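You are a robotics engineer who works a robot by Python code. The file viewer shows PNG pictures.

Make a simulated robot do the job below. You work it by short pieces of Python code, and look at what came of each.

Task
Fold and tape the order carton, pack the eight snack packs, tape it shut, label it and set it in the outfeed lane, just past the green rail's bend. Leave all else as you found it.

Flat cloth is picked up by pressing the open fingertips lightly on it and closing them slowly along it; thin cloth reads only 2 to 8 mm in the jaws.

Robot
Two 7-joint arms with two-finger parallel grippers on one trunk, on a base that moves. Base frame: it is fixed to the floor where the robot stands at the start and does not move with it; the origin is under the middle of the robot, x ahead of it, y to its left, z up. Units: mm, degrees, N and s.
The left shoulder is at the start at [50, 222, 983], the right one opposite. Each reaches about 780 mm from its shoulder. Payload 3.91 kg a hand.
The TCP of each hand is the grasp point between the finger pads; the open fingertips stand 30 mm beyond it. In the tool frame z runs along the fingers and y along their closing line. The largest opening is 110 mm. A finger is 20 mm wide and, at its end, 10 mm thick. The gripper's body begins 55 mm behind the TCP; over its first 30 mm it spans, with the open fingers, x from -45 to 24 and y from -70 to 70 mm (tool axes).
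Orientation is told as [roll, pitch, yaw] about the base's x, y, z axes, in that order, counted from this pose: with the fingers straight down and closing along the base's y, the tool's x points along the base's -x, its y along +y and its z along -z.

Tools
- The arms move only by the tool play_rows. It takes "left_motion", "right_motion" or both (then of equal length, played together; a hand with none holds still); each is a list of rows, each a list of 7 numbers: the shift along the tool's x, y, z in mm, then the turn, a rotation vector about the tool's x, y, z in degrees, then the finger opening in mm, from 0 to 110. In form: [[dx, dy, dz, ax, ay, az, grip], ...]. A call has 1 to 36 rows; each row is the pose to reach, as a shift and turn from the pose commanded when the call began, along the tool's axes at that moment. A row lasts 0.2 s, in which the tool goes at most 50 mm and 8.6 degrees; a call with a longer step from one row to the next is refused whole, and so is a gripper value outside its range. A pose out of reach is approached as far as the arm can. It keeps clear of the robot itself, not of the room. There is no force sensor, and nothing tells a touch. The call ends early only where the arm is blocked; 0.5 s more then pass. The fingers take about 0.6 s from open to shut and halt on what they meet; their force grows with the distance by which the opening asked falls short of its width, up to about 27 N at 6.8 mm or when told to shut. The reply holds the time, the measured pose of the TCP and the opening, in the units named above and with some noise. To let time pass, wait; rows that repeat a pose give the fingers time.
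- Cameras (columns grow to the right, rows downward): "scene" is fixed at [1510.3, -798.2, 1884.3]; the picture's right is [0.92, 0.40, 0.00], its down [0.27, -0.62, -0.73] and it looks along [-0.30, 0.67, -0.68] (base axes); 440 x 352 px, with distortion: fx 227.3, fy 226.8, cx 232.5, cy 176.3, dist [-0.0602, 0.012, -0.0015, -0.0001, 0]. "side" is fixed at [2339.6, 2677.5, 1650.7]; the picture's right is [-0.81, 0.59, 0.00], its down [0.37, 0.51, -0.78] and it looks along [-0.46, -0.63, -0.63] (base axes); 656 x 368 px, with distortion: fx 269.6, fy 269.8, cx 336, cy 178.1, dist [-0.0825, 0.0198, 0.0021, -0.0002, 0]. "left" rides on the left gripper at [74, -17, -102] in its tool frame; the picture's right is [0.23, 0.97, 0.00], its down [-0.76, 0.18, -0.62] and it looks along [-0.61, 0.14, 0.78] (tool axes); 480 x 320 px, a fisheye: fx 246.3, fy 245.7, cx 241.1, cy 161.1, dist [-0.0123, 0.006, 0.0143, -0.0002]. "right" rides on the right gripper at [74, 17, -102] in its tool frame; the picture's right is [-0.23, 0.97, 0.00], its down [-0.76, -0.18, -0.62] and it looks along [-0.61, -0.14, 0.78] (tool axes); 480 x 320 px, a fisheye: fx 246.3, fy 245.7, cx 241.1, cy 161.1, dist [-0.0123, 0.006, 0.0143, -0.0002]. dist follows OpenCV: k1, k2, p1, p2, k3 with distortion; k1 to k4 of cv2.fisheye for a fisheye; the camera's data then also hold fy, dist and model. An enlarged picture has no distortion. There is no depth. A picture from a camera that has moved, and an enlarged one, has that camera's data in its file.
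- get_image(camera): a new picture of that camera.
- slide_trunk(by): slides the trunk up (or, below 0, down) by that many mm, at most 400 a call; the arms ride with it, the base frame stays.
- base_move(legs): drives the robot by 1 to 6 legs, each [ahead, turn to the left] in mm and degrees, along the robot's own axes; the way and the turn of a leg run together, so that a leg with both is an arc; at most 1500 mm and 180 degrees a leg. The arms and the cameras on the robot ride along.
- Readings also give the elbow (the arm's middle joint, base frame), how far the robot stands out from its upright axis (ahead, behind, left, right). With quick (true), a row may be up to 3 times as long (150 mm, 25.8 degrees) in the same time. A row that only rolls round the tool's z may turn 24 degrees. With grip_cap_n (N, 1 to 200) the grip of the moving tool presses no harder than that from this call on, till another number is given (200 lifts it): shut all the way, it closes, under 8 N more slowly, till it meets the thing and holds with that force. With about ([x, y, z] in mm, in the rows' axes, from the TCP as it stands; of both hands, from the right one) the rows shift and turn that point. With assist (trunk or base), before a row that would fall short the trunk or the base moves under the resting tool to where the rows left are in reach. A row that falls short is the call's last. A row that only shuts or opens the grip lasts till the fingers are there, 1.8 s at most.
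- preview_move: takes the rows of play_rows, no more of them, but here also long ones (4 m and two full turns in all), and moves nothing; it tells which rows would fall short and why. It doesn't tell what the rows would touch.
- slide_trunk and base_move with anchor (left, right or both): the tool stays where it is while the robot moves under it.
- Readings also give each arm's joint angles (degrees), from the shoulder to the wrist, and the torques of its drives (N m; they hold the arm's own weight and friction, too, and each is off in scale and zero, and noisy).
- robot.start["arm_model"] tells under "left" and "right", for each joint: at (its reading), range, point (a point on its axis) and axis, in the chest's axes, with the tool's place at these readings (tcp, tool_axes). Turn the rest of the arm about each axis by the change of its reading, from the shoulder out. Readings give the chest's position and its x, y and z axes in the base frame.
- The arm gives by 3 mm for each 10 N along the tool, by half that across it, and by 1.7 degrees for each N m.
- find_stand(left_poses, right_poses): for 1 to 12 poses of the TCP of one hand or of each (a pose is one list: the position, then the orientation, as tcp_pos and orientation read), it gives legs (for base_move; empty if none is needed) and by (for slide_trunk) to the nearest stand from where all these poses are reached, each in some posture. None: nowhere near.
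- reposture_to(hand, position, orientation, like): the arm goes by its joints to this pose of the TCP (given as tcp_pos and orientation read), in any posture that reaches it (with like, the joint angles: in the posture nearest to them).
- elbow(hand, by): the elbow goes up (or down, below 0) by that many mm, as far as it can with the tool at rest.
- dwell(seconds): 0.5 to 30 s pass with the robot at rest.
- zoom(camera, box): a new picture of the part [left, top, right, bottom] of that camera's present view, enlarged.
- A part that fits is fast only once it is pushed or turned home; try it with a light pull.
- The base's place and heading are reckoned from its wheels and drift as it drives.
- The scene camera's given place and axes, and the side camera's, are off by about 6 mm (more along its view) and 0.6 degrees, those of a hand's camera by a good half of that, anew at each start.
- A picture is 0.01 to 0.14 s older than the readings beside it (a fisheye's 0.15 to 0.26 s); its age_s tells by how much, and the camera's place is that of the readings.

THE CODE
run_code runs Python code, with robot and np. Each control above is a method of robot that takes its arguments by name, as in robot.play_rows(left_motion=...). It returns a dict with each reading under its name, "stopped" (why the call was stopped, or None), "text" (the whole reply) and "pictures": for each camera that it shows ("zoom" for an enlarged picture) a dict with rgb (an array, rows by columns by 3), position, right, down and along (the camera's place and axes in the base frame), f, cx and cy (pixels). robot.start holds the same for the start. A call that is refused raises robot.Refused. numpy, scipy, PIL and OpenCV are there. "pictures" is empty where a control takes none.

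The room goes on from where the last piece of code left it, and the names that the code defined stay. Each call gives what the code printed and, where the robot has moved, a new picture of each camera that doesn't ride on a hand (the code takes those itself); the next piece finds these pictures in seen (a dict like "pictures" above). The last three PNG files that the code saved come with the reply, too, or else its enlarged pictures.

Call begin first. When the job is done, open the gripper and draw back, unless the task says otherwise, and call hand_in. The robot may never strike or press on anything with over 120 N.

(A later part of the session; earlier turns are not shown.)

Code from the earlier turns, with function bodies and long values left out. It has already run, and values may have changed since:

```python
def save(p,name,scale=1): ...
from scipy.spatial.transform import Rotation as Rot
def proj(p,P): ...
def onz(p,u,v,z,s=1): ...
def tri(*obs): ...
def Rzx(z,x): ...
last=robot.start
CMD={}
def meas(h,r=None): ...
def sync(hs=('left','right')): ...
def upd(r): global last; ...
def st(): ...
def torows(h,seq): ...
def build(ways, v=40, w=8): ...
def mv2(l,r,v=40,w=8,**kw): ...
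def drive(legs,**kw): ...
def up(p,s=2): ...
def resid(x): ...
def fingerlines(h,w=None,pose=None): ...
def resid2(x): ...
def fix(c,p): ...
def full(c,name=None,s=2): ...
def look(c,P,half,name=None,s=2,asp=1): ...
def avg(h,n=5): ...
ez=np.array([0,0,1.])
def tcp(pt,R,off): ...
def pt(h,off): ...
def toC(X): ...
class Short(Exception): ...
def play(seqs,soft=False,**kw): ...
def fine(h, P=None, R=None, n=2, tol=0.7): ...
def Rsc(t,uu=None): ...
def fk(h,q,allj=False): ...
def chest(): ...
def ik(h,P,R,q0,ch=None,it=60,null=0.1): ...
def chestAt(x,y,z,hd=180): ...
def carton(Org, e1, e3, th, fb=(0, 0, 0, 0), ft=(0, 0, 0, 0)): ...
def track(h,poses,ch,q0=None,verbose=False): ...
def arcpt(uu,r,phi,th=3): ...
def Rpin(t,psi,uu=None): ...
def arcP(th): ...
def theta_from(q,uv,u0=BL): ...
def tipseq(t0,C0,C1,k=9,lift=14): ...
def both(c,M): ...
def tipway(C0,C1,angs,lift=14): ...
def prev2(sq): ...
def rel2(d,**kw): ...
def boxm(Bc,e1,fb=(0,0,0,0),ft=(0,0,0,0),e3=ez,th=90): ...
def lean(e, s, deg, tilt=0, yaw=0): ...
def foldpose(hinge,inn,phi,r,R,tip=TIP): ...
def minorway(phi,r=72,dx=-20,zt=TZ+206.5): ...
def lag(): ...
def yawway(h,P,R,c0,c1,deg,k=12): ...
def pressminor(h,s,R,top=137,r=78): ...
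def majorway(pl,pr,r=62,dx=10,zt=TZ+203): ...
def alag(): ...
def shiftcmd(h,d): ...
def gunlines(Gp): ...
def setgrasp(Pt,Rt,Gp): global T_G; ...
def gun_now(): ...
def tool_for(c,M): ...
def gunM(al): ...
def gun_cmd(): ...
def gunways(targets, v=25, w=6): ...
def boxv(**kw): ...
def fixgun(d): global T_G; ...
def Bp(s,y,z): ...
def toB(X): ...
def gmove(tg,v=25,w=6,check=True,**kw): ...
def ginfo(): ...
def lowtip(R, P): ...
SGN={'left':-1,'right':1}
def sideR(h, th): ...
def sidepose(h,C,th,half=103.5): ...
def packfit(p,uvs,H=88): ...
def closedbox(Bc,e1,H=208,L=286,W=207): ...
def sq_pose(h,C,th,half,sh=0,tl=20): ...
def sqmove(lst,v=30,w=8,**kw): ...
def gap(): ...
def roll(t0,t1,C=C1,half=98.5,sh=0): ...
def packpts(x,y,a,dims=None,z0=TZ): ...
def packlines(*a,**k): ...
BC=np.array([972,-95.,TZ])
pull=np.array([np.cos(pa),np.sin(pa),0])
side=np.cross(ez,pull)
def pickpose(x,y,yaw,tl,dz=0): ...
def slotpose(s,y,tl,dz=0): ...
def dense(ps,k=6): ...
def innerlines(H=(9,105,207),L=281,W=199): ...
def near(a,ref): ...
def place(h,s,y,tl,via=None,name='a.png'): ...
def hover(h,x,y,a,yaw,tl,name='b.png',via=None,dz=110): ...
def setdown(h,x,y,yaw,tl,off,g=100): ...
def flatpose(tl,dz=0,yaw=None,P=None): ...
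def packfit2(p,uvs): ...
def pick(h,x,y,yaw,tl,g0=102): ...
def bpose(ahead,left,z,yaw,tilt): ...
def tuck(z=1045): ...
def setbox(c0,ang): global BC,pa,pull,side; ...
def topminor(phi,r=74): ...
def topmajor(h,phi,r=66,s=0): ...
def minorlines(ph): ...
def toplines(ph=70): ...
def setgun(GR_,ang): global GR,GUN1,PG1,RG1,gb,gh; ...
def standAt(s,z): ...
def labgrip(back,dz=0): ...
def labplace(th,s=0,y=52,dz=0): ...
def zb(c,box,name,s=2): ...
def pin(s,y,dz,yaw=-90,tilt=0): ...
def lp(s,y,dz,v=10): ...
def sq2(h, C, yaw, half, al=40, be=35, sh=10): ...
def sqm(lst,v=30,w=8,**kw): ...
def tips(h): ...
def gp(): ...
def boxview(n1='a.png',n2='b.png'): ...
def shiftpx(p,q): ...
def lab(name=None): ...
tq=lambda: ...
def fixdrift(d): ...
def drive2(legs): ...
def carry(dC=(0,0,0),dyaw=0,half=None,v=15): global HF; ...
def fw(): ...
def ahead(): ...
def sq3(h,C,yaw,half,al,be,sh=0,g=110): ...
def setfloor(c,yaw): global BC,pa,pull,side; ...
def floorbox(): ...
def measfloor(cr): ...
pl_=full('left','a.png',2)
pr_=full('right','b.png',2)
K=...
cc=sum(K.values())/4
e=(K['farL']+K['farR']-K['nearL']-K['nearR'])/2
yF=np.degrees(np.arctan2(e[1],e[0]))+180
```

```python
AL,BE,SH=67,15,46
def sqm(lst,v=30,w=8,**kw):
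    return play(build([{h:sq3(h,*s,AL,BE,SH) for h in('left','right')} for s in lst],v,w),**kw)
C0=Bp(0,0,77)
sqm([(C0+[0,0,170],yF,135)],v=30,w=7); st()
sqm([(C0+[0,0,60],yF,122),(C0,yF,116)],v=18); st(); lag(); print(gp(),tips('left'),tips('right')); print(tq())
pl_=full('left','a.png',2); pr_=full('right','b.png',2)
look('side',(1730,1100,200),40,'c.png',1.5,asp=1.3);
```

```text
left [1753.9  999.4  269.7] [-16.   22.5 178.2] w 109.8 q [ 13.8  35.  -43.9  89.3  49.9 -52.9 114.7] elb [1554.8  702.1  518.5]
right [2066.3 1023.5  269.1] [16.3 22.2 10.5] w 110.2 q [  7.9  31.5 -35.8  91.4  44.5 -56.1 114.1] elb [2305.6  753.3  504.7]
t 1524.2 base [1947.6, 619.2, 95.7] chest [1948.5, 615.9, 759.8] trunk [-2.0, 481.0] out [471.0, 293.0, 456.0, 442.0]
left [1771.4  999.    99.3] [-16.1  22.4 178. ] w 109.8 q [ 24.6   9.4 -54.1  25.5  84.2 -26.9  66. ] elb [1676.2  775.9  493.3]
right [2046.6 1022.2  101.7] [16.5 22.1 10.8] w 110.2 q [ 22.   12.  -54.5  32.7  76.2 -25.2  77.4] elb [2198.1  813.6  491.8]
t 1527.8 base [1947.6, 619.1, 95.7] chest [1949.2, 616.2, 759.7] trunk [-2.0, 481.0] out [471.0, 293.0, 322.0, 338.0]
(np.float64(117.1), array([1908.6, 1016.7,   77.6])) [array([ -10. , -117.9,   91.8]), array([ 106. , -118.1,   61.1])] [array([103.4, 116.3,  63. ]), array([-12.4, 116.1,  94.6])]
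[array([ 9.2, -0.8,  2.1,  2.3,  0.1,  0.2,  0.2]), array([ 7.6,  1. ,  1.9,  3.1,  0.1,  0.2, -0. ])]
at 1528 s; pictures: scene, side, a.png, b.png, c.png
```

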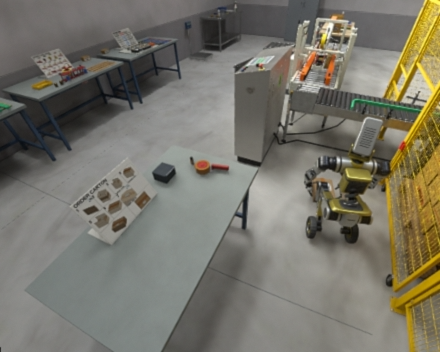

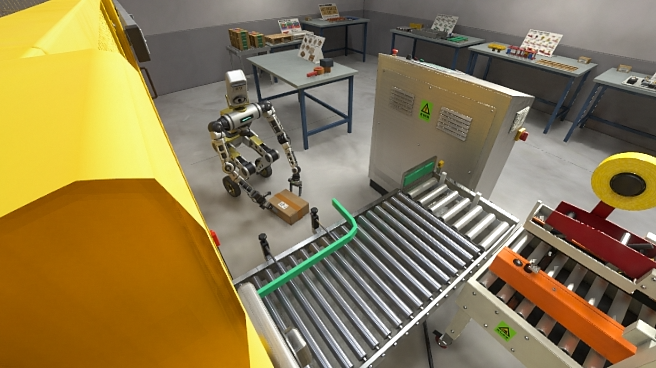

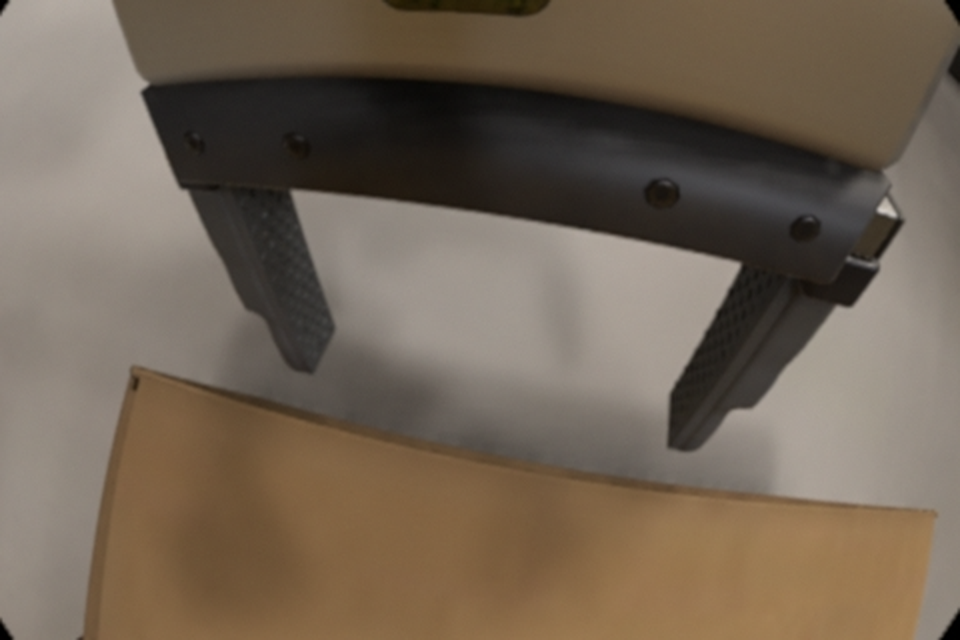

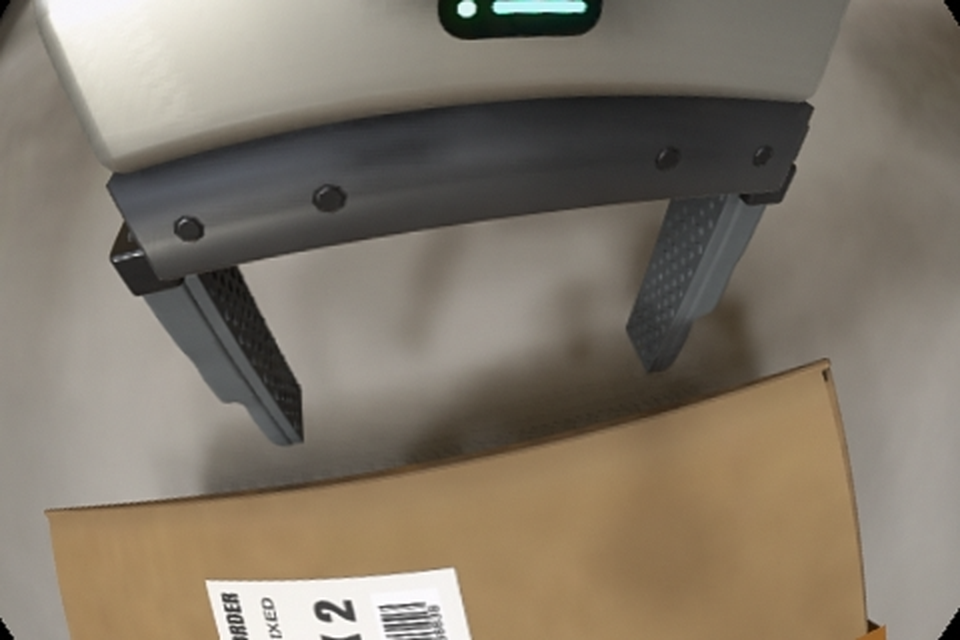

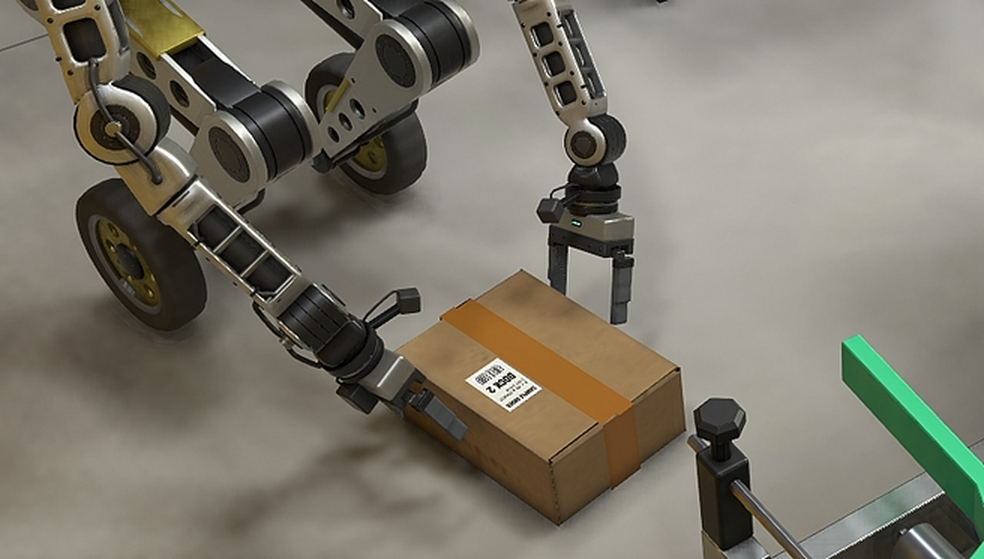

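```python
print([np.round(toB(onz(pl_,*uv,105)),1) for uv in((133,367),(937,512))],[np.round(toB(onz(pr_,*uv,105)),1) for uv in((46,511),(829,360))])
def JT(h):
    q=np.array(last[h+'_joint angles']); p,r,ax,ps=fk(h,q,True); c,Rc=chest()
    tip=p+r@[10,0,30]
    return np.cross(ax,tip-ps)/1000@Rc.T, ax@Rc.T   # torque per N (base axes), per Nm
def tau(h): return np.array(last[h+'_joint torques'])
def sqN(ref):
    out=[]
    for h in('left','right'):
        Jv,Jw=JT(h); A=np.hstack([Jv,Jw*0.04]); d=tau(h)-ref[h]
        x=np.linalg.solve(A.T@A+np.diag([1e-4]*3+[2e-3]*3),A.T@d)
        F=x[:3]; s=np.cross(ez,fw()); out.append(np.round([F@fw(),F@s,F[2]],1))
    return out
sqm([(C0,yF,108)],v=6); ref={h:tau(h) for h in('left','right')}; print(108,gp(),tq())
for hf in (104,101.5,99.5,98):
    sqm([(C0,yF,hf)],v=3); g=gp(); print(hf,g,sqN(ref),tq())
    if abs(sqN(ref)[0][1])>22: break
HF=hf; print(tips('left'),tips('right'))
```

```text
[array([ 134. , -104.8,  105. ]), array([-138.9, -105.6,  105. ])] [array([-133.2,  100.7,  105. ]), array([137.8, 101.9, 105. ])]
108 (np.float64(108.2), array([1909.3, 1018.6,   77.4])) [array([ 8.2, -1.1,  2.3,  2.1,  0. ,  0.2,  0.2]), array([ 8.3,  1. ,  1.9,  2.9,  0.2,  0.2, -0.1])]
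104 (np.float64(104.7), array([1908.6, 1016.7,   77.7])) [array([-2.2, -1. ,  4.5]), array([ 1.5,  1. , -3.1])] [array([ 8.4, -2.3,  1.8,  3.6,  0. ,  0.1,  0.1]), array([ 8.2,  0.6,  1.9,  2.7,  0.2,  0.2, -0.1])]
101.5 (np.float64(103.1), array([1909.3, 1016.6,   77.3])) [array([ 2.8, -5.8, -3.1]), array([ 4. ,  5. , -6.9])] [array([ 9.1, -5.2,  1.7,  3.9,  0.1, -0.1,  0. ]), array([ 8.6, -1.9,  1.6,  3.6,  0.5,  0.3,  0.1])]
note: left off by [-3.3 -2.6 -1.5]
99.5 (np.float64(103.0), array([1909.3, 1016.9,   76.6])) [array([-0.4, -6.6,  2.5]), array([ 1.4,  4.9, -1.5])] [array([ 9. , -6.4,  1.4,  5.4,  0.5, -0.3,  0. ]), array([ 8.7, -2.5,  1.6,  4.6,  0.6,  0.1,  0.1])]
note: left off by [-4.5 -2.6 -1.3]
note: right off by [4.7 1.6 0.3]
98 (np.float64(103.0), array([1909.6, 1017.1,   76.3])) [array([  3.4, -10.5,  -3.2]), array([ 3.5,  8.4, -5. ])] [array([ 9.5, -8.7,  1.8,  6. ,  0.5, -0.3,  0.1]), array([ 8.8, -4.9,  1.9,  5.4,  1. ,  0.1,  0.1])]
[array([  -9.9, -103.5,   90.9]), array([ 106.1, -102.4,   60.2])] [array([102.8, 103.6,  61.4]), array([-13.1, 102.6,  92.6])]
at 1532 s; pictures: scene, side
```

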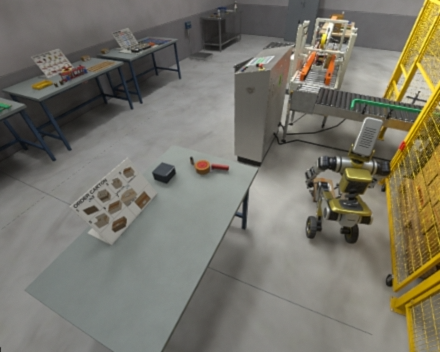

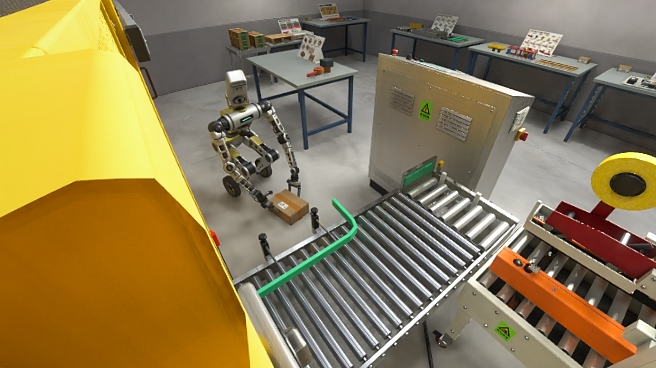

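```python
for hf in (96,94,92.5):
    sqm([(C0,yF,hf)],v=3); g=gp(); s=sqN(ref); print(hf,g,s)
    if (abs(s[0][1])+abs(s[1][1]))/2>17.5: break
HF=hf
def lab(name=None):
    q=fix('right',robot.zoom(camera='right',box=[230,0,470,170])['pictures']['zoom']); q=up(q,1.5)
    if name: save(q,name)
    return q
h0=lab('a.png')
HB={'C':C0.copy(),'yaw':yF}
def carry(dC=(0,0,0),dyaw=0,half=None,v=15):
    global HF
    if half: HF=half
    HB['C']=HB['C']+np.array(dC,float); HB['yaw']+=dyaw
    sqm([(HB['C'],HB['yaw'],HF)],v=v,w=3); print(gp(),HF,sqN(ref))
carry(fw()*3+[0,0,9],v=3); print(tips('left'),tips('right'))
h1=lab('b.png')
look('side',(1730,1130,60),22,'c.png',1.5,asp=1.3);
```

```text
note: left off by [-7.5 -2.7 -2.4]
note: right off by [ 7.2  0.1 -0.3]
96 (np.float64(103.8), array([1909.2, 1016.3,   75.3])) [array([  0.5, -11.8,  -0.7]), array([ 1.4,  9.9, -3.1])]
note: left off by [-9.3 -0.7 -2.3]
note: right off by [ 9.2  0.2 -0.3]
94 (np.float64(103.7), array([1909.3, 1017.3,   75.4])) [array([  5.4, -16.1,  -7.4]), array([ 1.6, 10.7, -1.7])]
note: left off by [-10.5  -0.5  -2.2]
note: right off by [ 9.9  3.1 -1.4]
92.5 (np.float64(103.3), array([1909.1, 1018.9,   74.8])) [array([  2.2, -15. ,  -0.8]), array([ 5.9, 14.6, -8.8])]
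note: left off by [-10.   -2.   -2.8]
note: right off by [10.   2.4 -1.8]
(np.float64(103.1), array([1909.2, 1020.7,   83.3])) 92.5 [array([  1.8, -14.3,   0.2]), array([ 0.4, 12.2, -0.2])]
[array([ -13.9, -103.5,   98. ]), array([ 102.2, -102.7,   67.7])] [array([ 99.3, 103.6,  68.2]), array([-16.6, 102.6,  99.3])]
at 1535 s; pictures: scene, side, a.png, b.png, c.png
```

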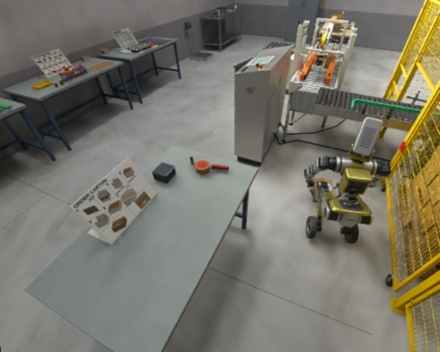

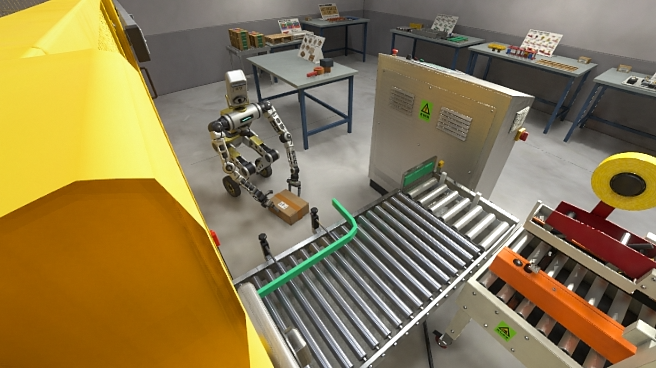

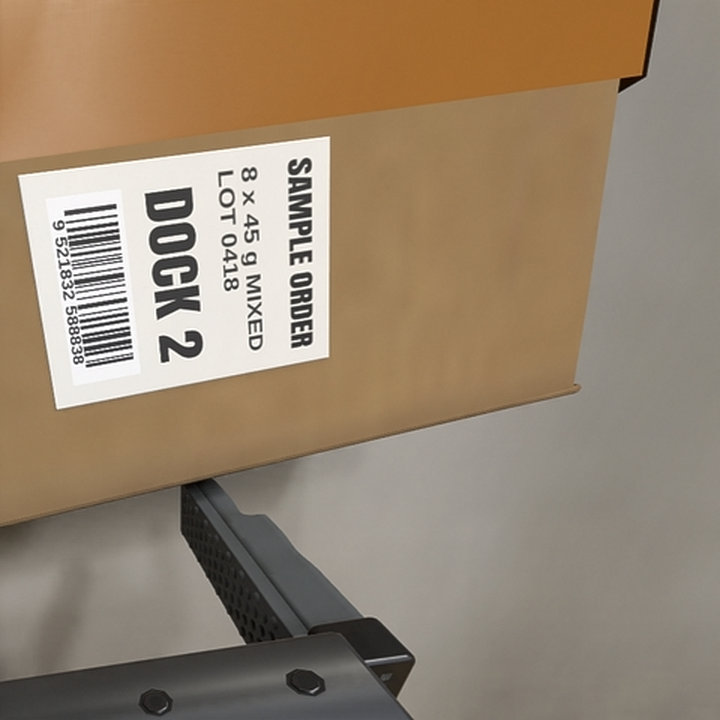

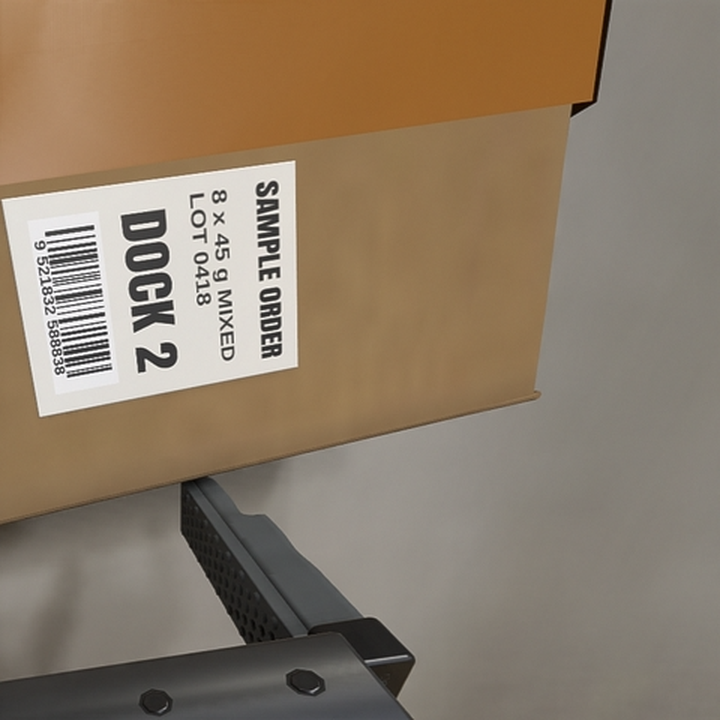

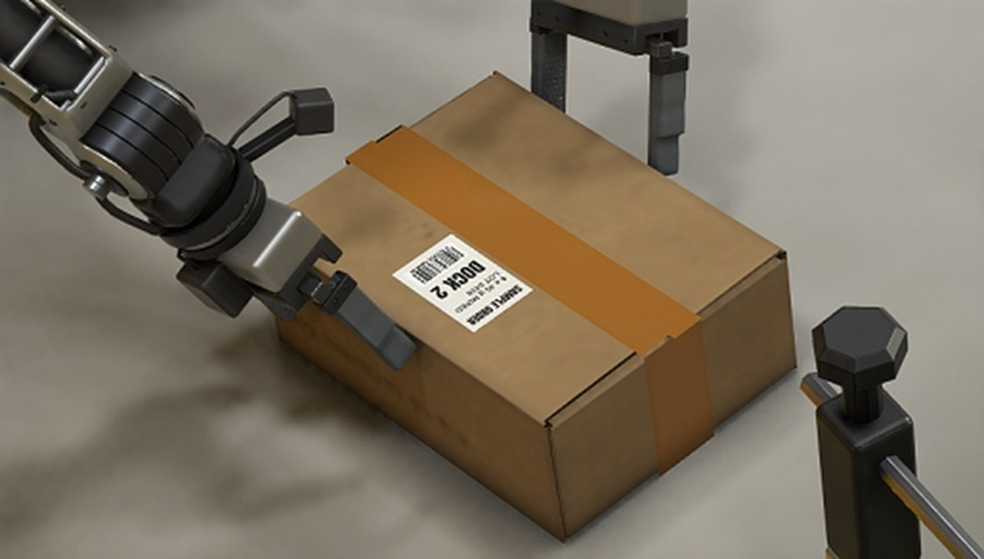

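```python
import cv2
from scipy.optimize import least_squares
def labpose(p,uvs):
    # corners: near-tape, far-tape, far-outer, near-outer
    M=np.array([[39,-25,0],[-39,-25,0],[-39,25,0],[39,25,0]],float)
    Rb=np.array([pull,side,ez]).T
    def res(x):
        X=(Rot.from_rotvec(x[3:]).as_matrix()@M.T).T+x[:3]
        return (proj(p,BC+(Rb@X.T).T)-np.array(uvs)).ravel()
    r=least_squares(res,[0,52,108,0,0,0]); return np.round(r.x[:3],1),np.round(np.degrees(r.x[3:]),1),round(np.abs(r.fun).max(),1)
print(labpose(h0,[(18,175),(330,137),(329,357),(57,408)]))
print(labpose(h1,[(2,198),(296,161),(297,367),(39,416)]))
st(); print(tq())
look('left',Bp(-12,-103,92),40,'a.png',2); look('right',Bp(103,103,64),50,'b.png',2)
look('scene',(1750,1000,200),40,'c.png',2,asp=1.25);
```

```text
(array([ -7.3,  50.4, 106. ]), array([ 1.4,  1.5, -1.2]), np.float64(1.4))
(array([ -6.9,  51.3, 106. ]), array([ 0.8,  1.8, -1.3]), np.float64(1.5))
left [1786.5 1003.8  106.1] [-15.7  21.3 178.9] w 109.8 q [ 30.3  12.9 -81.7  32.   94.8 -19.5  83. ] elb [1662.1  787.2  508.2]
right [2032.7 1025.4  107.1] [16.1 20.9 10.7] w 110.2 q [ 25.   13.8 -66.9  36.7  74.  -22.5  91.6] elb [2203.2  823.   496.5]
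t 1535.4 base [1947.6, 619.2, 95.7] chest [1949.2, 616.3, 759.6] trunk [-2.0, 481.0] out [473.0, 293.0, 331.0, 344.0]
[array([  9.5, -12.1,   3.1,   8.6,   0.9,  -0. ,  -0. ]), array([ 8.4, -8.3,  1.8,  8.1,  1.2,  0.4,  0.1])]
at 1535 s; pictures: a.png, b.png, c.png
```

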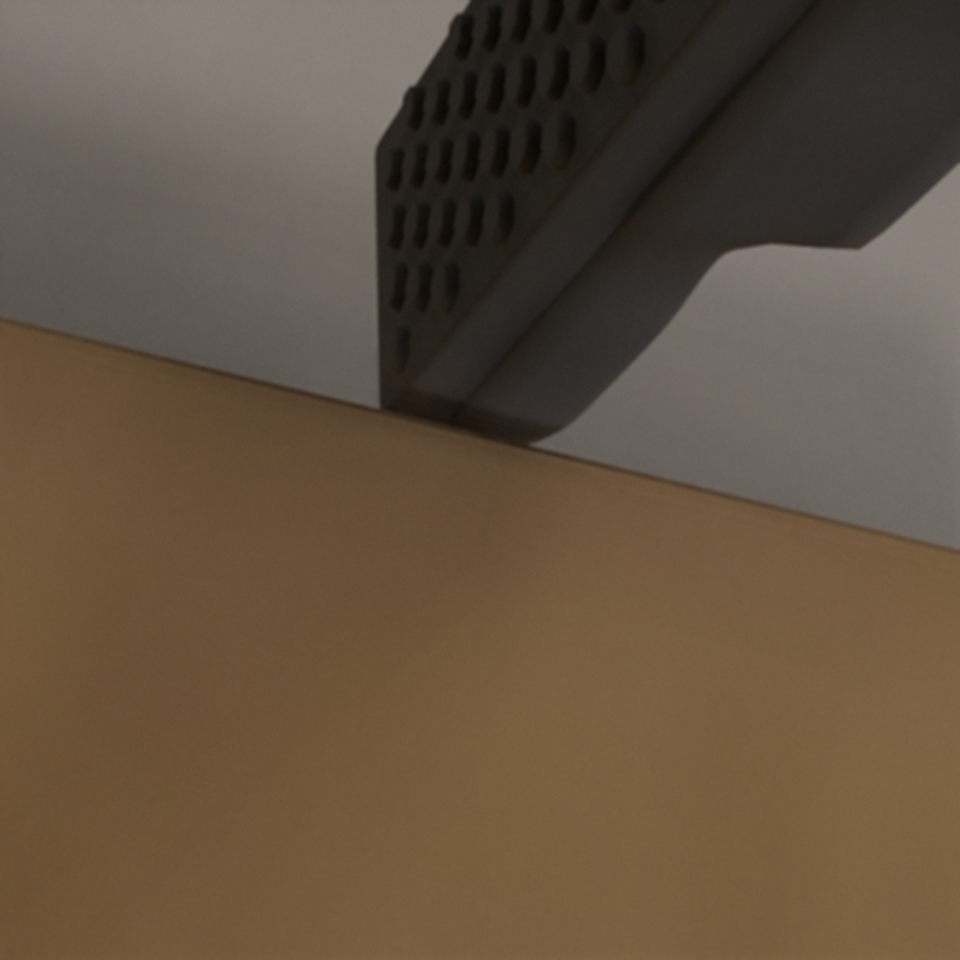

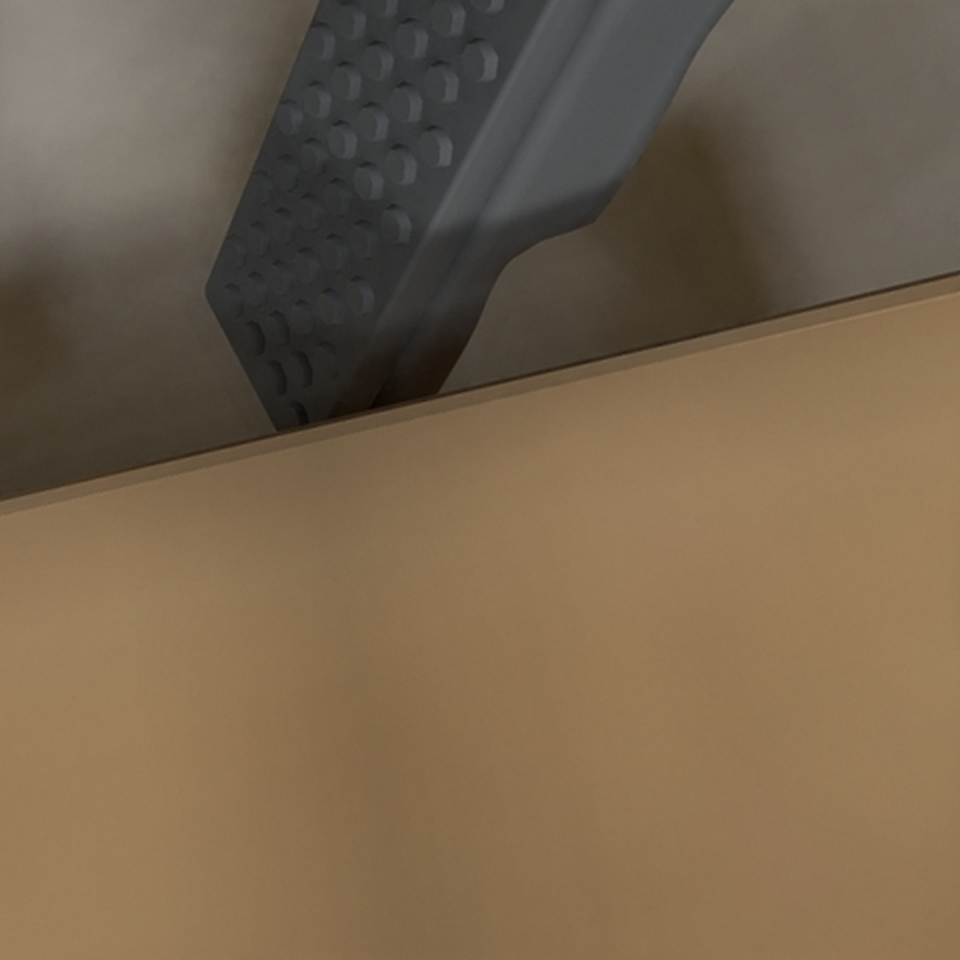

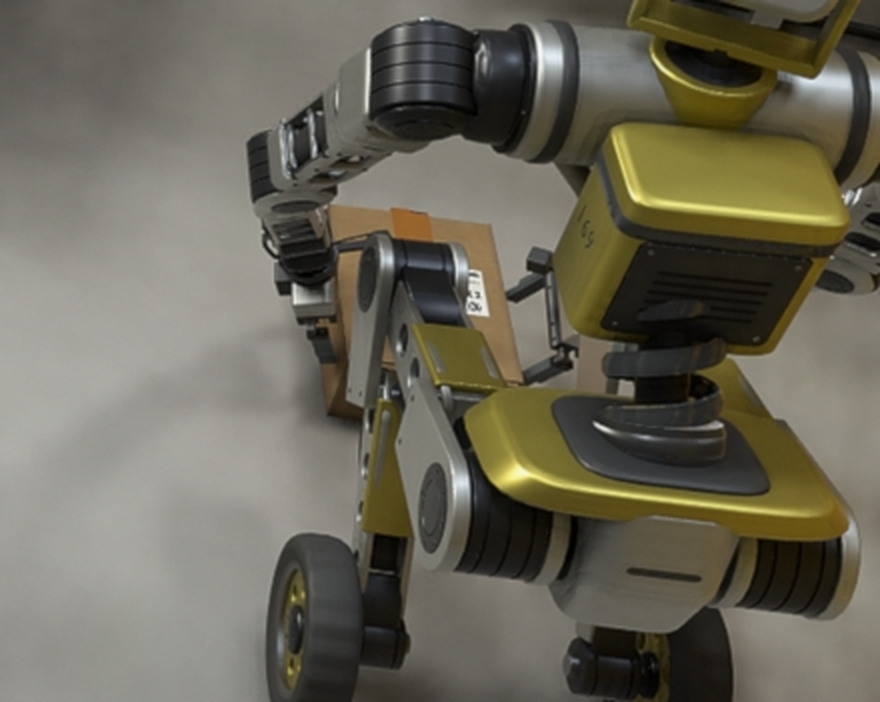

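```python
sqm([(HB['C'],yF,117)],v=6); sqm([(HB['C']+[0,0,130],yF,135)],v=25); st()
def padq(h,C,yaw,half,ph,ga,g,sh):
    a=np.radians(yaw); pl=np.array([np.cos(a),np.sin(a),0]); sd=np.cross(ez,pl); n=-SGN[h]*sd; f=-pl
    F,Gm=np.radians(ph),np.radians(ga)
    d=-ez*np.cos(Gm)+f*np.sin(Gm); z=d*np.cos(F)+n*np.sin(F); e=n*np.cos(F)-d*np.sin(F); x=-(f*np.cos(Gm)+ez*np.sin(Gm))
    R=Rzx(z,x); Pc=C+pl*sh-n*half
    return (Pc+e*g/2-z*30,R,g)
def padpts(h,P=None,R=None,g=None):
    if P is None: P,R=meas(h); g=last[h+'_width']
    s=1 if (R[:,1]@(-SGN[h]*side))>0 else -1
    return P+R@[0,-s*g/2,30], P+R@[10,s*g/2,30]     # outer pad's tip edge, inner finger's low corner
for ph,ga,g,sh in((30,20,80,10),(28,22,90,10),(25,20,90,10),(35,20,70,10),(30,25,85,10),(33,25,80,14)):
    P,R,_=padq('left',Bp(0,0,0),yF,103.5,ph,ga,g,sh); o,i=padpts('left',P,R,g); zc=110.5-i[2]
    print('==',ph,ga,g,sh,'zc',round(zc,1),'inner',np.round(toB(i),1),'wrist',np.round(toB(P-R[:,2]*190)+[0,0,zc]))
    C=Bp(0,0,zc)
    for h in('left','right'):
        pts=[padq(h,C+[0,0,130],yF,130,ph,ga,g,sh),padq(h,C+[0,0,50],yF,116,ph,ga,g,sh),padq(h,C,yF,112,ph,ga,g,sh),padq(h,C,yF,92,ph,ga,g,sh)]
        r=track(h,dense([CMD[h][:2]]+[p[:2] for p in pts],4),chest())
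        t=robot.preview_move(**{h+'_motion':torows(h,pts)})['text']; print(h,r[0],np.round(r[1][-1]),t[:200].replace('\n',' | '))
```

```text
left [1754.2 1002.   238.1] [-16.1  22.1 178. ] w 109.8 q [ 42.7  41.  -92.2  81.6  61.2 -27.4 133.3] elb [1524.3  785.1  583.8]
right [2066.8 1024.9  239.9] [16.2 22.1 10.8] w 110.2 q [ 25.   40.3 -66.2  84.7  52.9 -38.3 126.8] elb [2335.   811.2  545.7]
t 1538.5 base [1947.6, 619.2, 95.7] chest [1949.2, 616.3, 759.3] trunk [-2.0, 481.0] out [474.0, 293.0, 466.0, 473.0]
== 30 20 80 10 zc 76.3 inner [ 33.1 -34.2  34.2] wrist [  82. -179.  274.]
left [ 0. 17.] [ 27.   2. -49.  19.  94. -26. -40.] left hand would fall short: row 3, 4 (row 3: the arm would meet the robot's body; short by 3.0 mm and 0.0 degrees; no clear posture reaches the last pose from here; with assist the robot looks for a p
right [ 0.  23.1] [ 25.   4. -53.  25.  92. -23. -31.] every row is in reach
== 28 22 90 10 zc 75.1 inner [ 35.1 -24.   35.4] wrist [  91. -167.  275.]
left [ 0.  23.5] [ 26.   4. -57.  25.  92. -20. -30.] left hand would fall short: row 4 (row 4: the arm would meet the robot's body; short by 16.0 mm and 0.0 degrees; no clear posture reaches the last pose from here; with assist the robot looks for a pla
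right [ 0.  27.4] [ 26.   6. -63.  29.  90. -17. -21.] every row is in reach
== 25 20 90 10 zc 78.2 inner [ 32.4 -21.9  32.3] wrist [  85. -156.  283.]
left [ 0.  26.6] [ 29.   5. -69.  29.  85. -19. -10.] every row is in reach
right [ 0.  29.8] [ 29.   7. -73.  32.  79. -16.   1.] every row is in reach
== 35 20 70 10 zc 76.2 inner [ 33.1 -46.2  34.3] wrist [  79. -201.  264.]
left [11.5  0. ] [ 32.  -3. -28.   2.  97. -35. -65.] left hand would fall short: row 3, 4 (row 3: the arm would meet the robot's body; short by 10.0 mm and 0.0 degrees; no clear posture reaches the last pose from here; with assist the robot looks for a 
right [1.6 5.8] [ 29.  -1. -30.   8.  96. -32. -59.] right hand would fall short: row 3, 4 (row 3: the arm would meet the robot's body; short by 5.0 mm and 0.0 degrees; no clear posture reaches the last pose from here; with assist the robot looks for a 
== 30 25 85 10 zc 76.2 inner [ 37.  -29.9  34.3] wrist [ 100. -177.  268.]
left [ 0.  23.5] [  35.    7. -103.   25.   -3.   13.  107.] every row is in reach
right [ 0.  27.5] [  35.    8. -106.   30.   12.    9.   97.] every row is in reach
== 33 25 80 14 zc 75.2 inner [ 41.5 -36.4  35.3] wrist [ 101. -190.  262.]
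left [ 0.  18.8] [ 32.   6. -96.  21.  -9.  20. 106.] every row is in reach
right [ 0.  24.3] [  33.    8. -100.   26.    2.   15.  101.] every row is in reach
at 1538 s; pictures: scene, side
```

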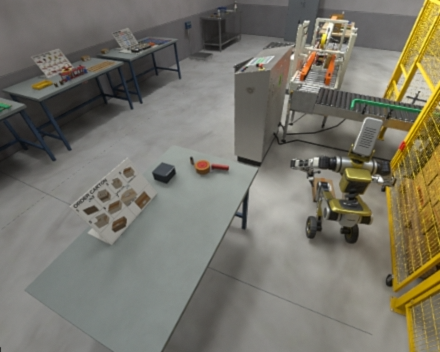

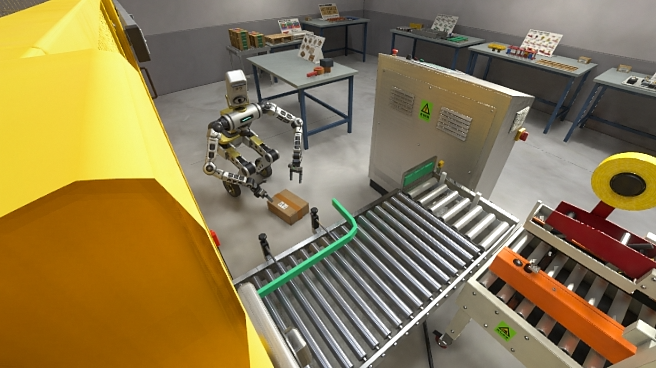

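```python
for ph,ga,g,sh in((25,20,80,12),(26,20,70,12),(24,18,76,12),(22,18,80,12),(24,22,76,10),(26,24,76,8)):
    P,R,_=padq('left',Bp(0,0,0),yF,103.5,ph,ga,g,sh); o,i=padpts('left',P,R,g); zc=110.5-i[2]
    C=Bp(0,0,zc); a={}; s=''
    for h in('left','right'):
        pts=[padq(h,C+[0,0,130],yF,130,ph,ga,g,sh),padq(h,C+[0,0,50],yF,116,ph,ga,g,sh),padq(h,C,yF,112,ph,ga,g,sh),padq(h,C,yF,90,ph,ga,g,sh),padq(h,C+[0,0,40]+fw()*20,yF,90,ph,ga,g,sh),padq(h,Bp(-150,0,420),yF,90,ph,ga,g,sh)]
        r=track(h,dense([CMD[h][:2]]+[p[:2] for p in pts],4),chest()); a[h+'_motion']=torows(h,pts); s+=f' {r[0]} {np.round(r[1][15])} {np.round(r[1][-1])}'
    print('==',ph,ga,g,sh,'zc',round(zc,1),'inner',np.round(toB(i),1),s)
    print('    ',robot.preview_move(**a)['text'][:400].replace('\n',' | '))
```

```text
== 25 20 80 12 zc 82.1 inner [ 33.  -31.   28.4]  [ 0.  29.3] [ 29.   8. -71.  32.  84. -18.  -7.] [ 59.  24. -65.  74.  67. -61.  35.] [ 0.  31.4] [ 29.   9. -74.  35.  78. -16.   4.] [ 57.  25. -63.  76.  65. -62.  39.]
     every row is in reach
== 26 20 70 12 zc 85.1 inner [ 31.9 -40.6  25.4]  [ 0.  29.5] [ 28.   9. -68.  32.  87. -20. -13.] [ 58.  25. -64.  74.  68. -61.  33.] [ 0.  32.3] [ 28.  10. -72.  35.  82. -17.  -2.] [ 57.  26. -63.  76.  66. -61.  37.]
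     every row is in reach
== 24 18 76 12 zc 84.2 inner [ 31.1 -34.1  26.3]  [ 0.  28.9] [ 30.   8. -72.  32.  81. -21.  -3.] [ 60.  23. -65.  72.  68. -63.  35.] [ 0. 31.] [ 29.   9. -73.  35.  74. -19.   7.] [ 58.  24. -63.  74.  66. -64.  38.]
     every row is in reach
== 22 18 80 12 zc 85.1 inner [ 30.8 -29.3  25.4]  [ 0.  29.9] [ 30.   8. -75.  33.  72. -20.   9.] [ 60.  22. -65.  72.  66. -65.  37.] [ 0.  30.8] [ 30.   9. -75.  36.  65. -20.  18.] [ 58.  23. -63.  74.  63. -66.  40.]
     every row is in reach
== 24 22 76 10 zc 85.6 inner [ 30.9 -34.1  24.9]  [ 0.  31.7] [ 30.  10. -77.  35.  80. -15.   2.] [ 58.  24. -64.  75.  64. -61.  36.] [ 0.  32.7] [ 29.  11. -79.  37.  70. -13.  16.] [ 56.  25. -62.  78.  61. -62.  39.]
     every row is in reach
== 26 24 76 8 zc 84.1 inner [ 30.7 -35.2  26.4]  [ 0.  30.4] [ 27.   9. -71.  33.  90. -15. -16.] [ 56.  26. -63.  76.  64. -58.  35.] [ 0.  32.7] [ 29.  11. -79.  36.  86. -10.  -2.] [ 55.  27. -62.  79.  61. -59.  38.]
     every row is in reach
at 1538 s; pictures: scene, side
```

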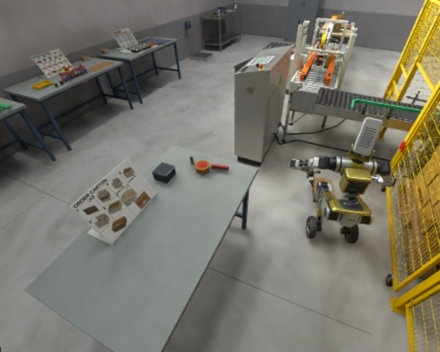

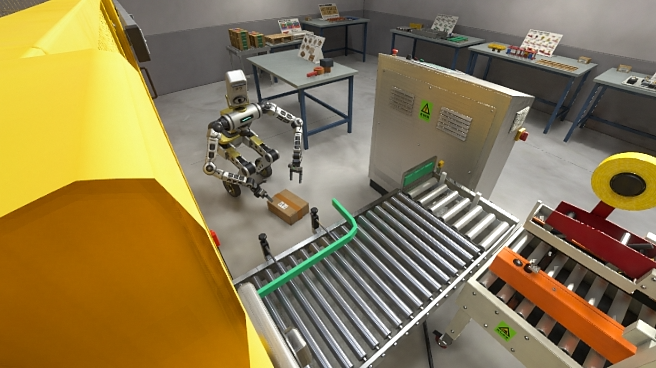

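```python
PH,GA,GG,SH=26,20,80,8
def sqm(lst,v=30,w=8,**kw):
    return play(build([{h:padq(h,*s,PH,GA,GG,SH) for h in('left','right')} for s in lst],v,w),**kw)
def tips(h): return [np.round(toB(x),1) for x in padpts(h)]
def gp():
    a=padpts('left')[0]; b=padpts('right')[0]; return round(np.linalg.norm(b-a)/2,1),np.round((a+b)/2,1)
setfloor(Bp(-2,0,0),yF)
C0=Bp(0,0,82)
sqm([(C0+[0,0,130],yF,130)],v=25,w=7); st()
sqm([(C0+[0,0,50],yF,116),(C0+[0,0,6],yF,112)],v=15); st(); lag(); print(gp(),tips('left'),tips('right')); print(tq())
pl_=full('left','a.png',2); pr_=full('right','b.png',2)
look('side',(1730,1120,120),26,'c.png',1.5,asp=1.3);
```

```text
left [1801.5 1033.2  253.2] [-26.2 -20.2  94.4] w 79.9 q [  60.2   31.8 -117.9   79.9   44.7  -13.9   77.4] elb [1560.9  851.7  619.3]
right [2014.  1050.5  255.3] [ 25.9 -20.2  94.4] w 80.0 q [ 44.   36.4 -92.3  82.4  47.3 -26.   58.5] elb [2307.2  877.7  575.2]
t 1541.8 base [1947.6, 619.2, 95.7] chest [1949.2, 616.3, 759.4] trunk [-2.0, 481.0] out [457.0, 293.0, 438.0, 446.0]
left [1817.5 1034.1  128.8] [-26.2 -20.1  94.5] w 79.9 q [  47.7    4.7 -144.6   33.2   54.3   12.2   91.7] elb [1688.6  852.8  545.4]
right [1996.4 1050.   129.6] [ 25.9 -20.2  94.3] w 80.0 q [ 34.4  13.2 -91.8  37.4 101.3 -11.4  -2.8] elb [2198.3  857.4  518.6]
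t 1544.6 base [1947.6, 619.2, 95.7] chest [1949.2, 616.3, 759.4] trunk [-2.0, 481.0] out [456.0, 293.0, 303.0, 331.0]
(np.float64(112.6), array([1905.9, 1057.3,   87.4])) [array([   9.3, -113.1,   87. ]), array([ 30.6, -41.3, 116.6])] [array([  6.9, 112.1,  87.9]), array([ 28.3,  40.1, 117.2])]
[array([11.3, -2. ,  2.1, -1.8, -0.2,  0.6,  0.2]), array([10. ,  0.7,  2.5,  1.6,  0. ,  0.3, -0. ])]
at 1545 s; pictures: scene, side, a.png, b.png, c.png
```

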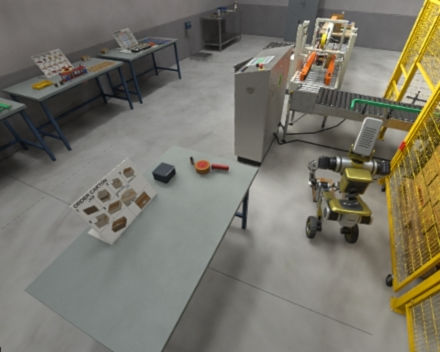

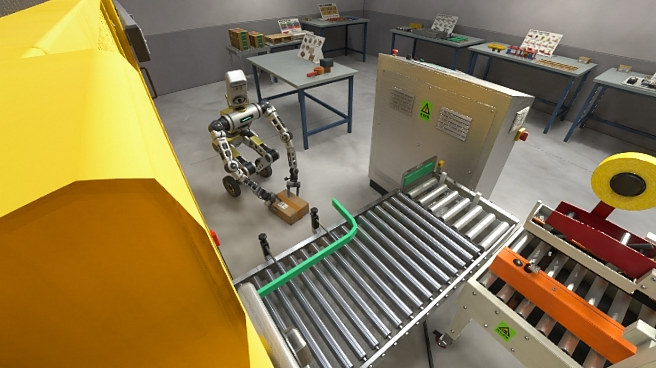

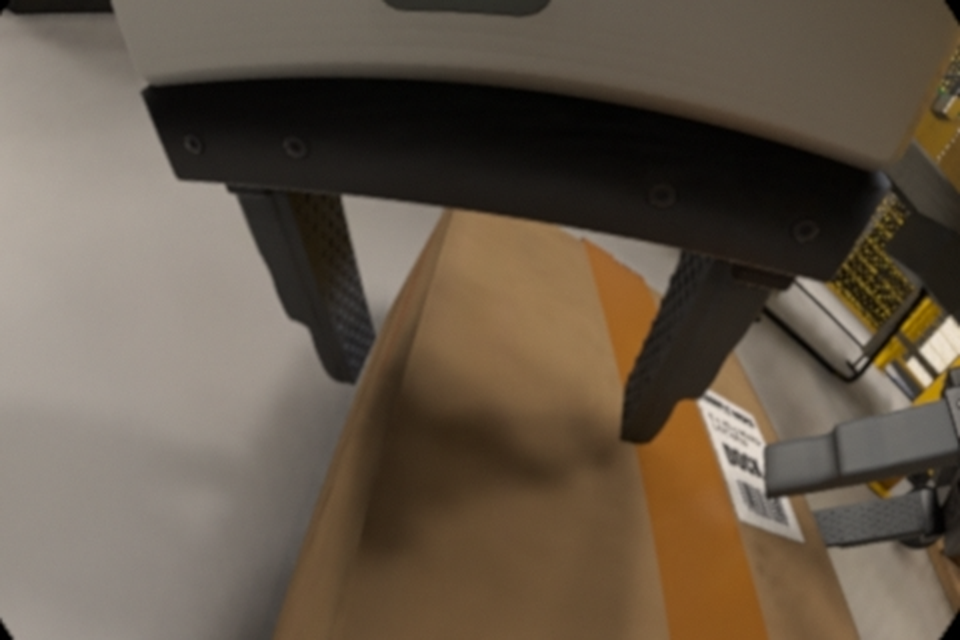

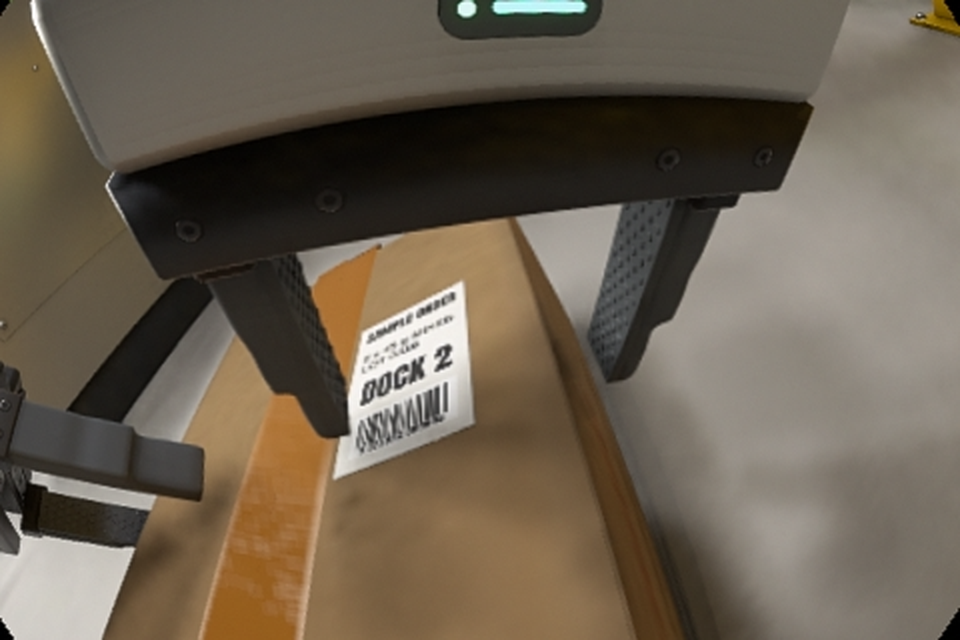

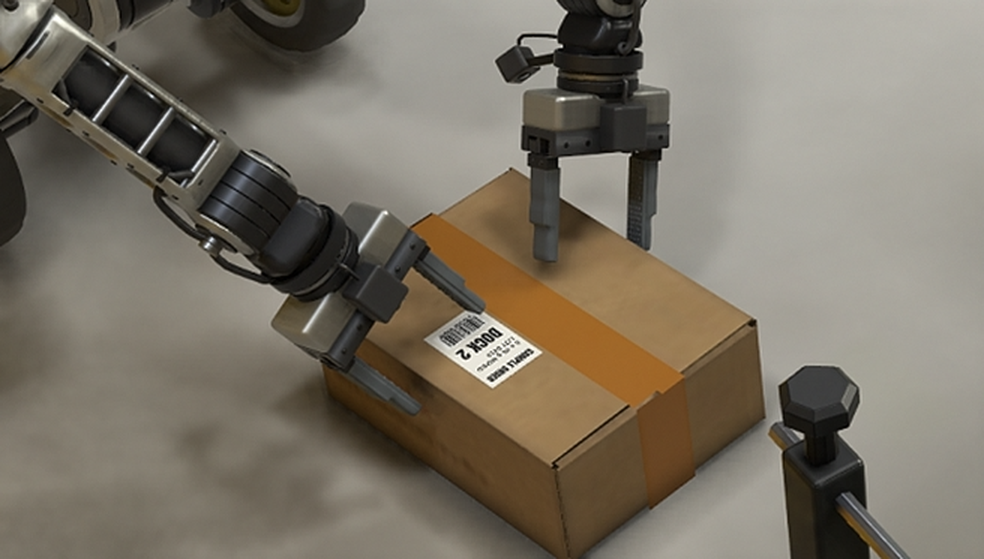

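```python
sqm([(C0+[0,0,110],yF,116)],v=20); st()
upd(robot.elbow(hand='left',by=-70)); upd(robot.elbow(hand='right',by=-25)); sync(); st()
sqm([(C0+[0,0,50],yF,114),(C0+[0,0,6],yF,112)],v=15); st(); lag(); print(gp(),tips('left'),tips('right')); print(tq())
a={}
for h in('left','right'):
    pts=[padq(h,C0,yF,92,PH,GA,GG,SH),padq(h,C0+[0,0,40]+fw()*15,yF,92,PH,GA,GG,SH),padq(h,Bp(-150,0,430),yF,92,PH,GA,GG,SH)]
    a[h+'_motion']=torows(h,pts)
print(robot.preview_move(**a)['text'][:400])
```

```text
left [1813.5 1032.3  234.1] [-26.2 -20.1  94.5] w 79.9 q [  58.4   27.7 -119.4   74.8   40.4  -12.    83. ] elb [1574.3  857.   607.8]
right [2000.8 1048.8  234.8] [ 25.8 -20.2  94.3] w 80.0 q [ 42.5  32.1 -92.8  76.5  46.8 -23.9  58.4] elb [2285.8  877.   566.4]
t 1546.3 base [1947.6, 619.2, 95.7] chest [1949.2, 616.3, 760.0] trunk [-2.0, 481.0] out [455.0, 293.0, 419.0, 428.0]
left [1813.3 1032.1  234.2] [-26.4 -20.1  94.6] w 79.9 q [ 33.5  30.9 -77.   74.8  53.  -29.7  38.7] elb [1571.7  780.9  541.4]
right [2000.4 1048.3  234.5] [ 25.9 -20.   94.3] w 80.0 q [ 34.7  31.6 -80.   76.4  48.  -29.   47.6] elb [2286.2  854.9  544.7]
t 1548.7 base [1947.6, 619.1, 95.7] chest [1948.6, 616.3, 759.7] trunk [-2.0, 481.0] out [455.0, 293.0, 427.0, 429.0]
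left [1819.6 1037.1  131.4] [-25.9 -19.8  94.3] w 79.9 q [ 29.9   9.9 -72.1  32.2  91.5 -19.7 -13.3] elb [1675.9  792.7  507.4]
right [1996.3 1050.7  130.5] [ 26.  -20.2  94.3] w 80.0 q [ 31.3  12.5 -81.1  36.2  92.4 -15.   -3.6] elb [2197.5  846.1  511.3]
t 1550.8 base [1947.6, 619.2, 95.7] chest [1948.6, 616.4, 759.7] trunk [-2.0, 481.0] out [459.0, 293.0, 322.0, 331.0]
(np.float64(111.4), array([1906.8, 1059.1,   89.2])) [array([   6.6, -110.9,   89.6]), array([ 27.9, -39.1, 119. ])] [array([  6.2, 111.9,  88.7]), array([ 27.6,  40. , 118.2])]
[array([10.1, -0.8,  2.2,  2.4, -0.1,  0.4,  0.2]), array([ 9.9,  0.3,  2.2,  2.4,  0. ,  0.4, -0. ])]
left hand would fall short: row 1 (row 1: the arm would meet the robot's body; short by 15.0 mm and 0.0 degrees; another posture of the arm reaches the last pose; with assist the robot looks for a place from which the rows are in reach)
at 1551 s; pictures: scene, side
```

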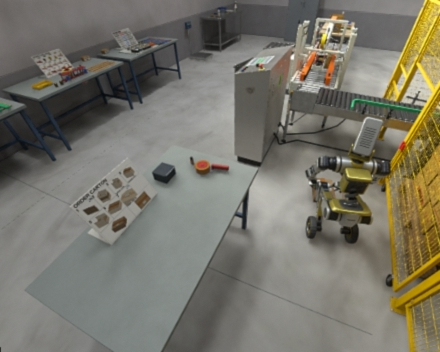

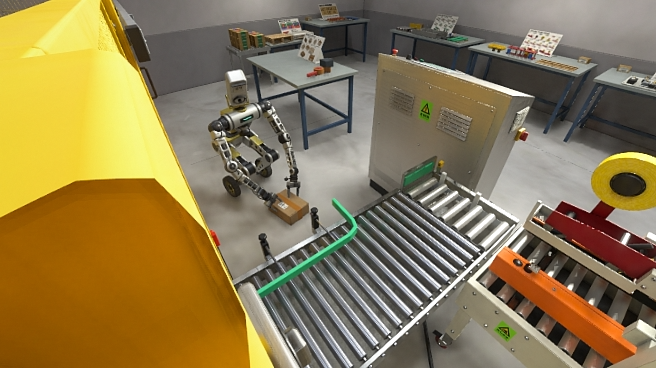

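```python
def pv():
    a={}
    for h in('left','right'):
        pts=[padq(h,C0+[0,0,2],yF,hf,PH,GA,GG,SH) for hf in(108,104,100,96,92)]+[padq(h,C0+[0,0,dz]+fw()*dz*0.4,yF,92,PH,GA,GG,SH) for dz in(10,25,50,100,200,345)]
        a[h+'_motion']=torows(h,pts)
    print(robot.preview_move(**a)['text'][:400])
pv()
upd(robot.elbow(hand='left',by=14)); upd(robot.elbow(hand='right',by=4)); sync(); st(); print(tips('left'),tips('right'))
pv()
```

```text
left hand would fall short: row 4, 5 (row 4: the arm would meet the robot's body; short by 3.0 mm and 0.0 degrees; another posture of the arm reaches the last pose; with assist the robot looks for a place from which the rows are in reach)
left [1820.1 1036.9  130. ] [-25.7 -20.   94.3] w 79.9 q [ 34.7  10.8 -89.8  32.4 110.8 -14.8 -16. ] elb [1667.3  807.7  516.8]
right [1996.3 1050.8  130.6] [ 25.9 -20.3  94.4] w 80.0 q [ 31.4  12.6 -81.3  36.4  92.  -14.9  -3.2] elb [2197.5  846.1  511.3]
t 1552.1 base [1947.6, 619.2, 95.7] chest [1948.6, 616.4, 759.5] trunk [-2.0, 481.0] out [460.0, 293.0, 316.0, 332.0]
[array([   6.7, -110.6,   88.3]), array([ 28. , -38.6, 117.5])] [array([  6. , 112. ,  88.9]), array([ 27.5,  40.1, 118.2])]
left hand would fall short: row 5 (row 5: the arm would meet the robot's body; short by 6.0 mm and 0.0 degrees; another posture of the arm reaches the last pose; with assist the robot looks for a place from which the rows are in reach)
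at 1552 s; pictures: scene, side
```

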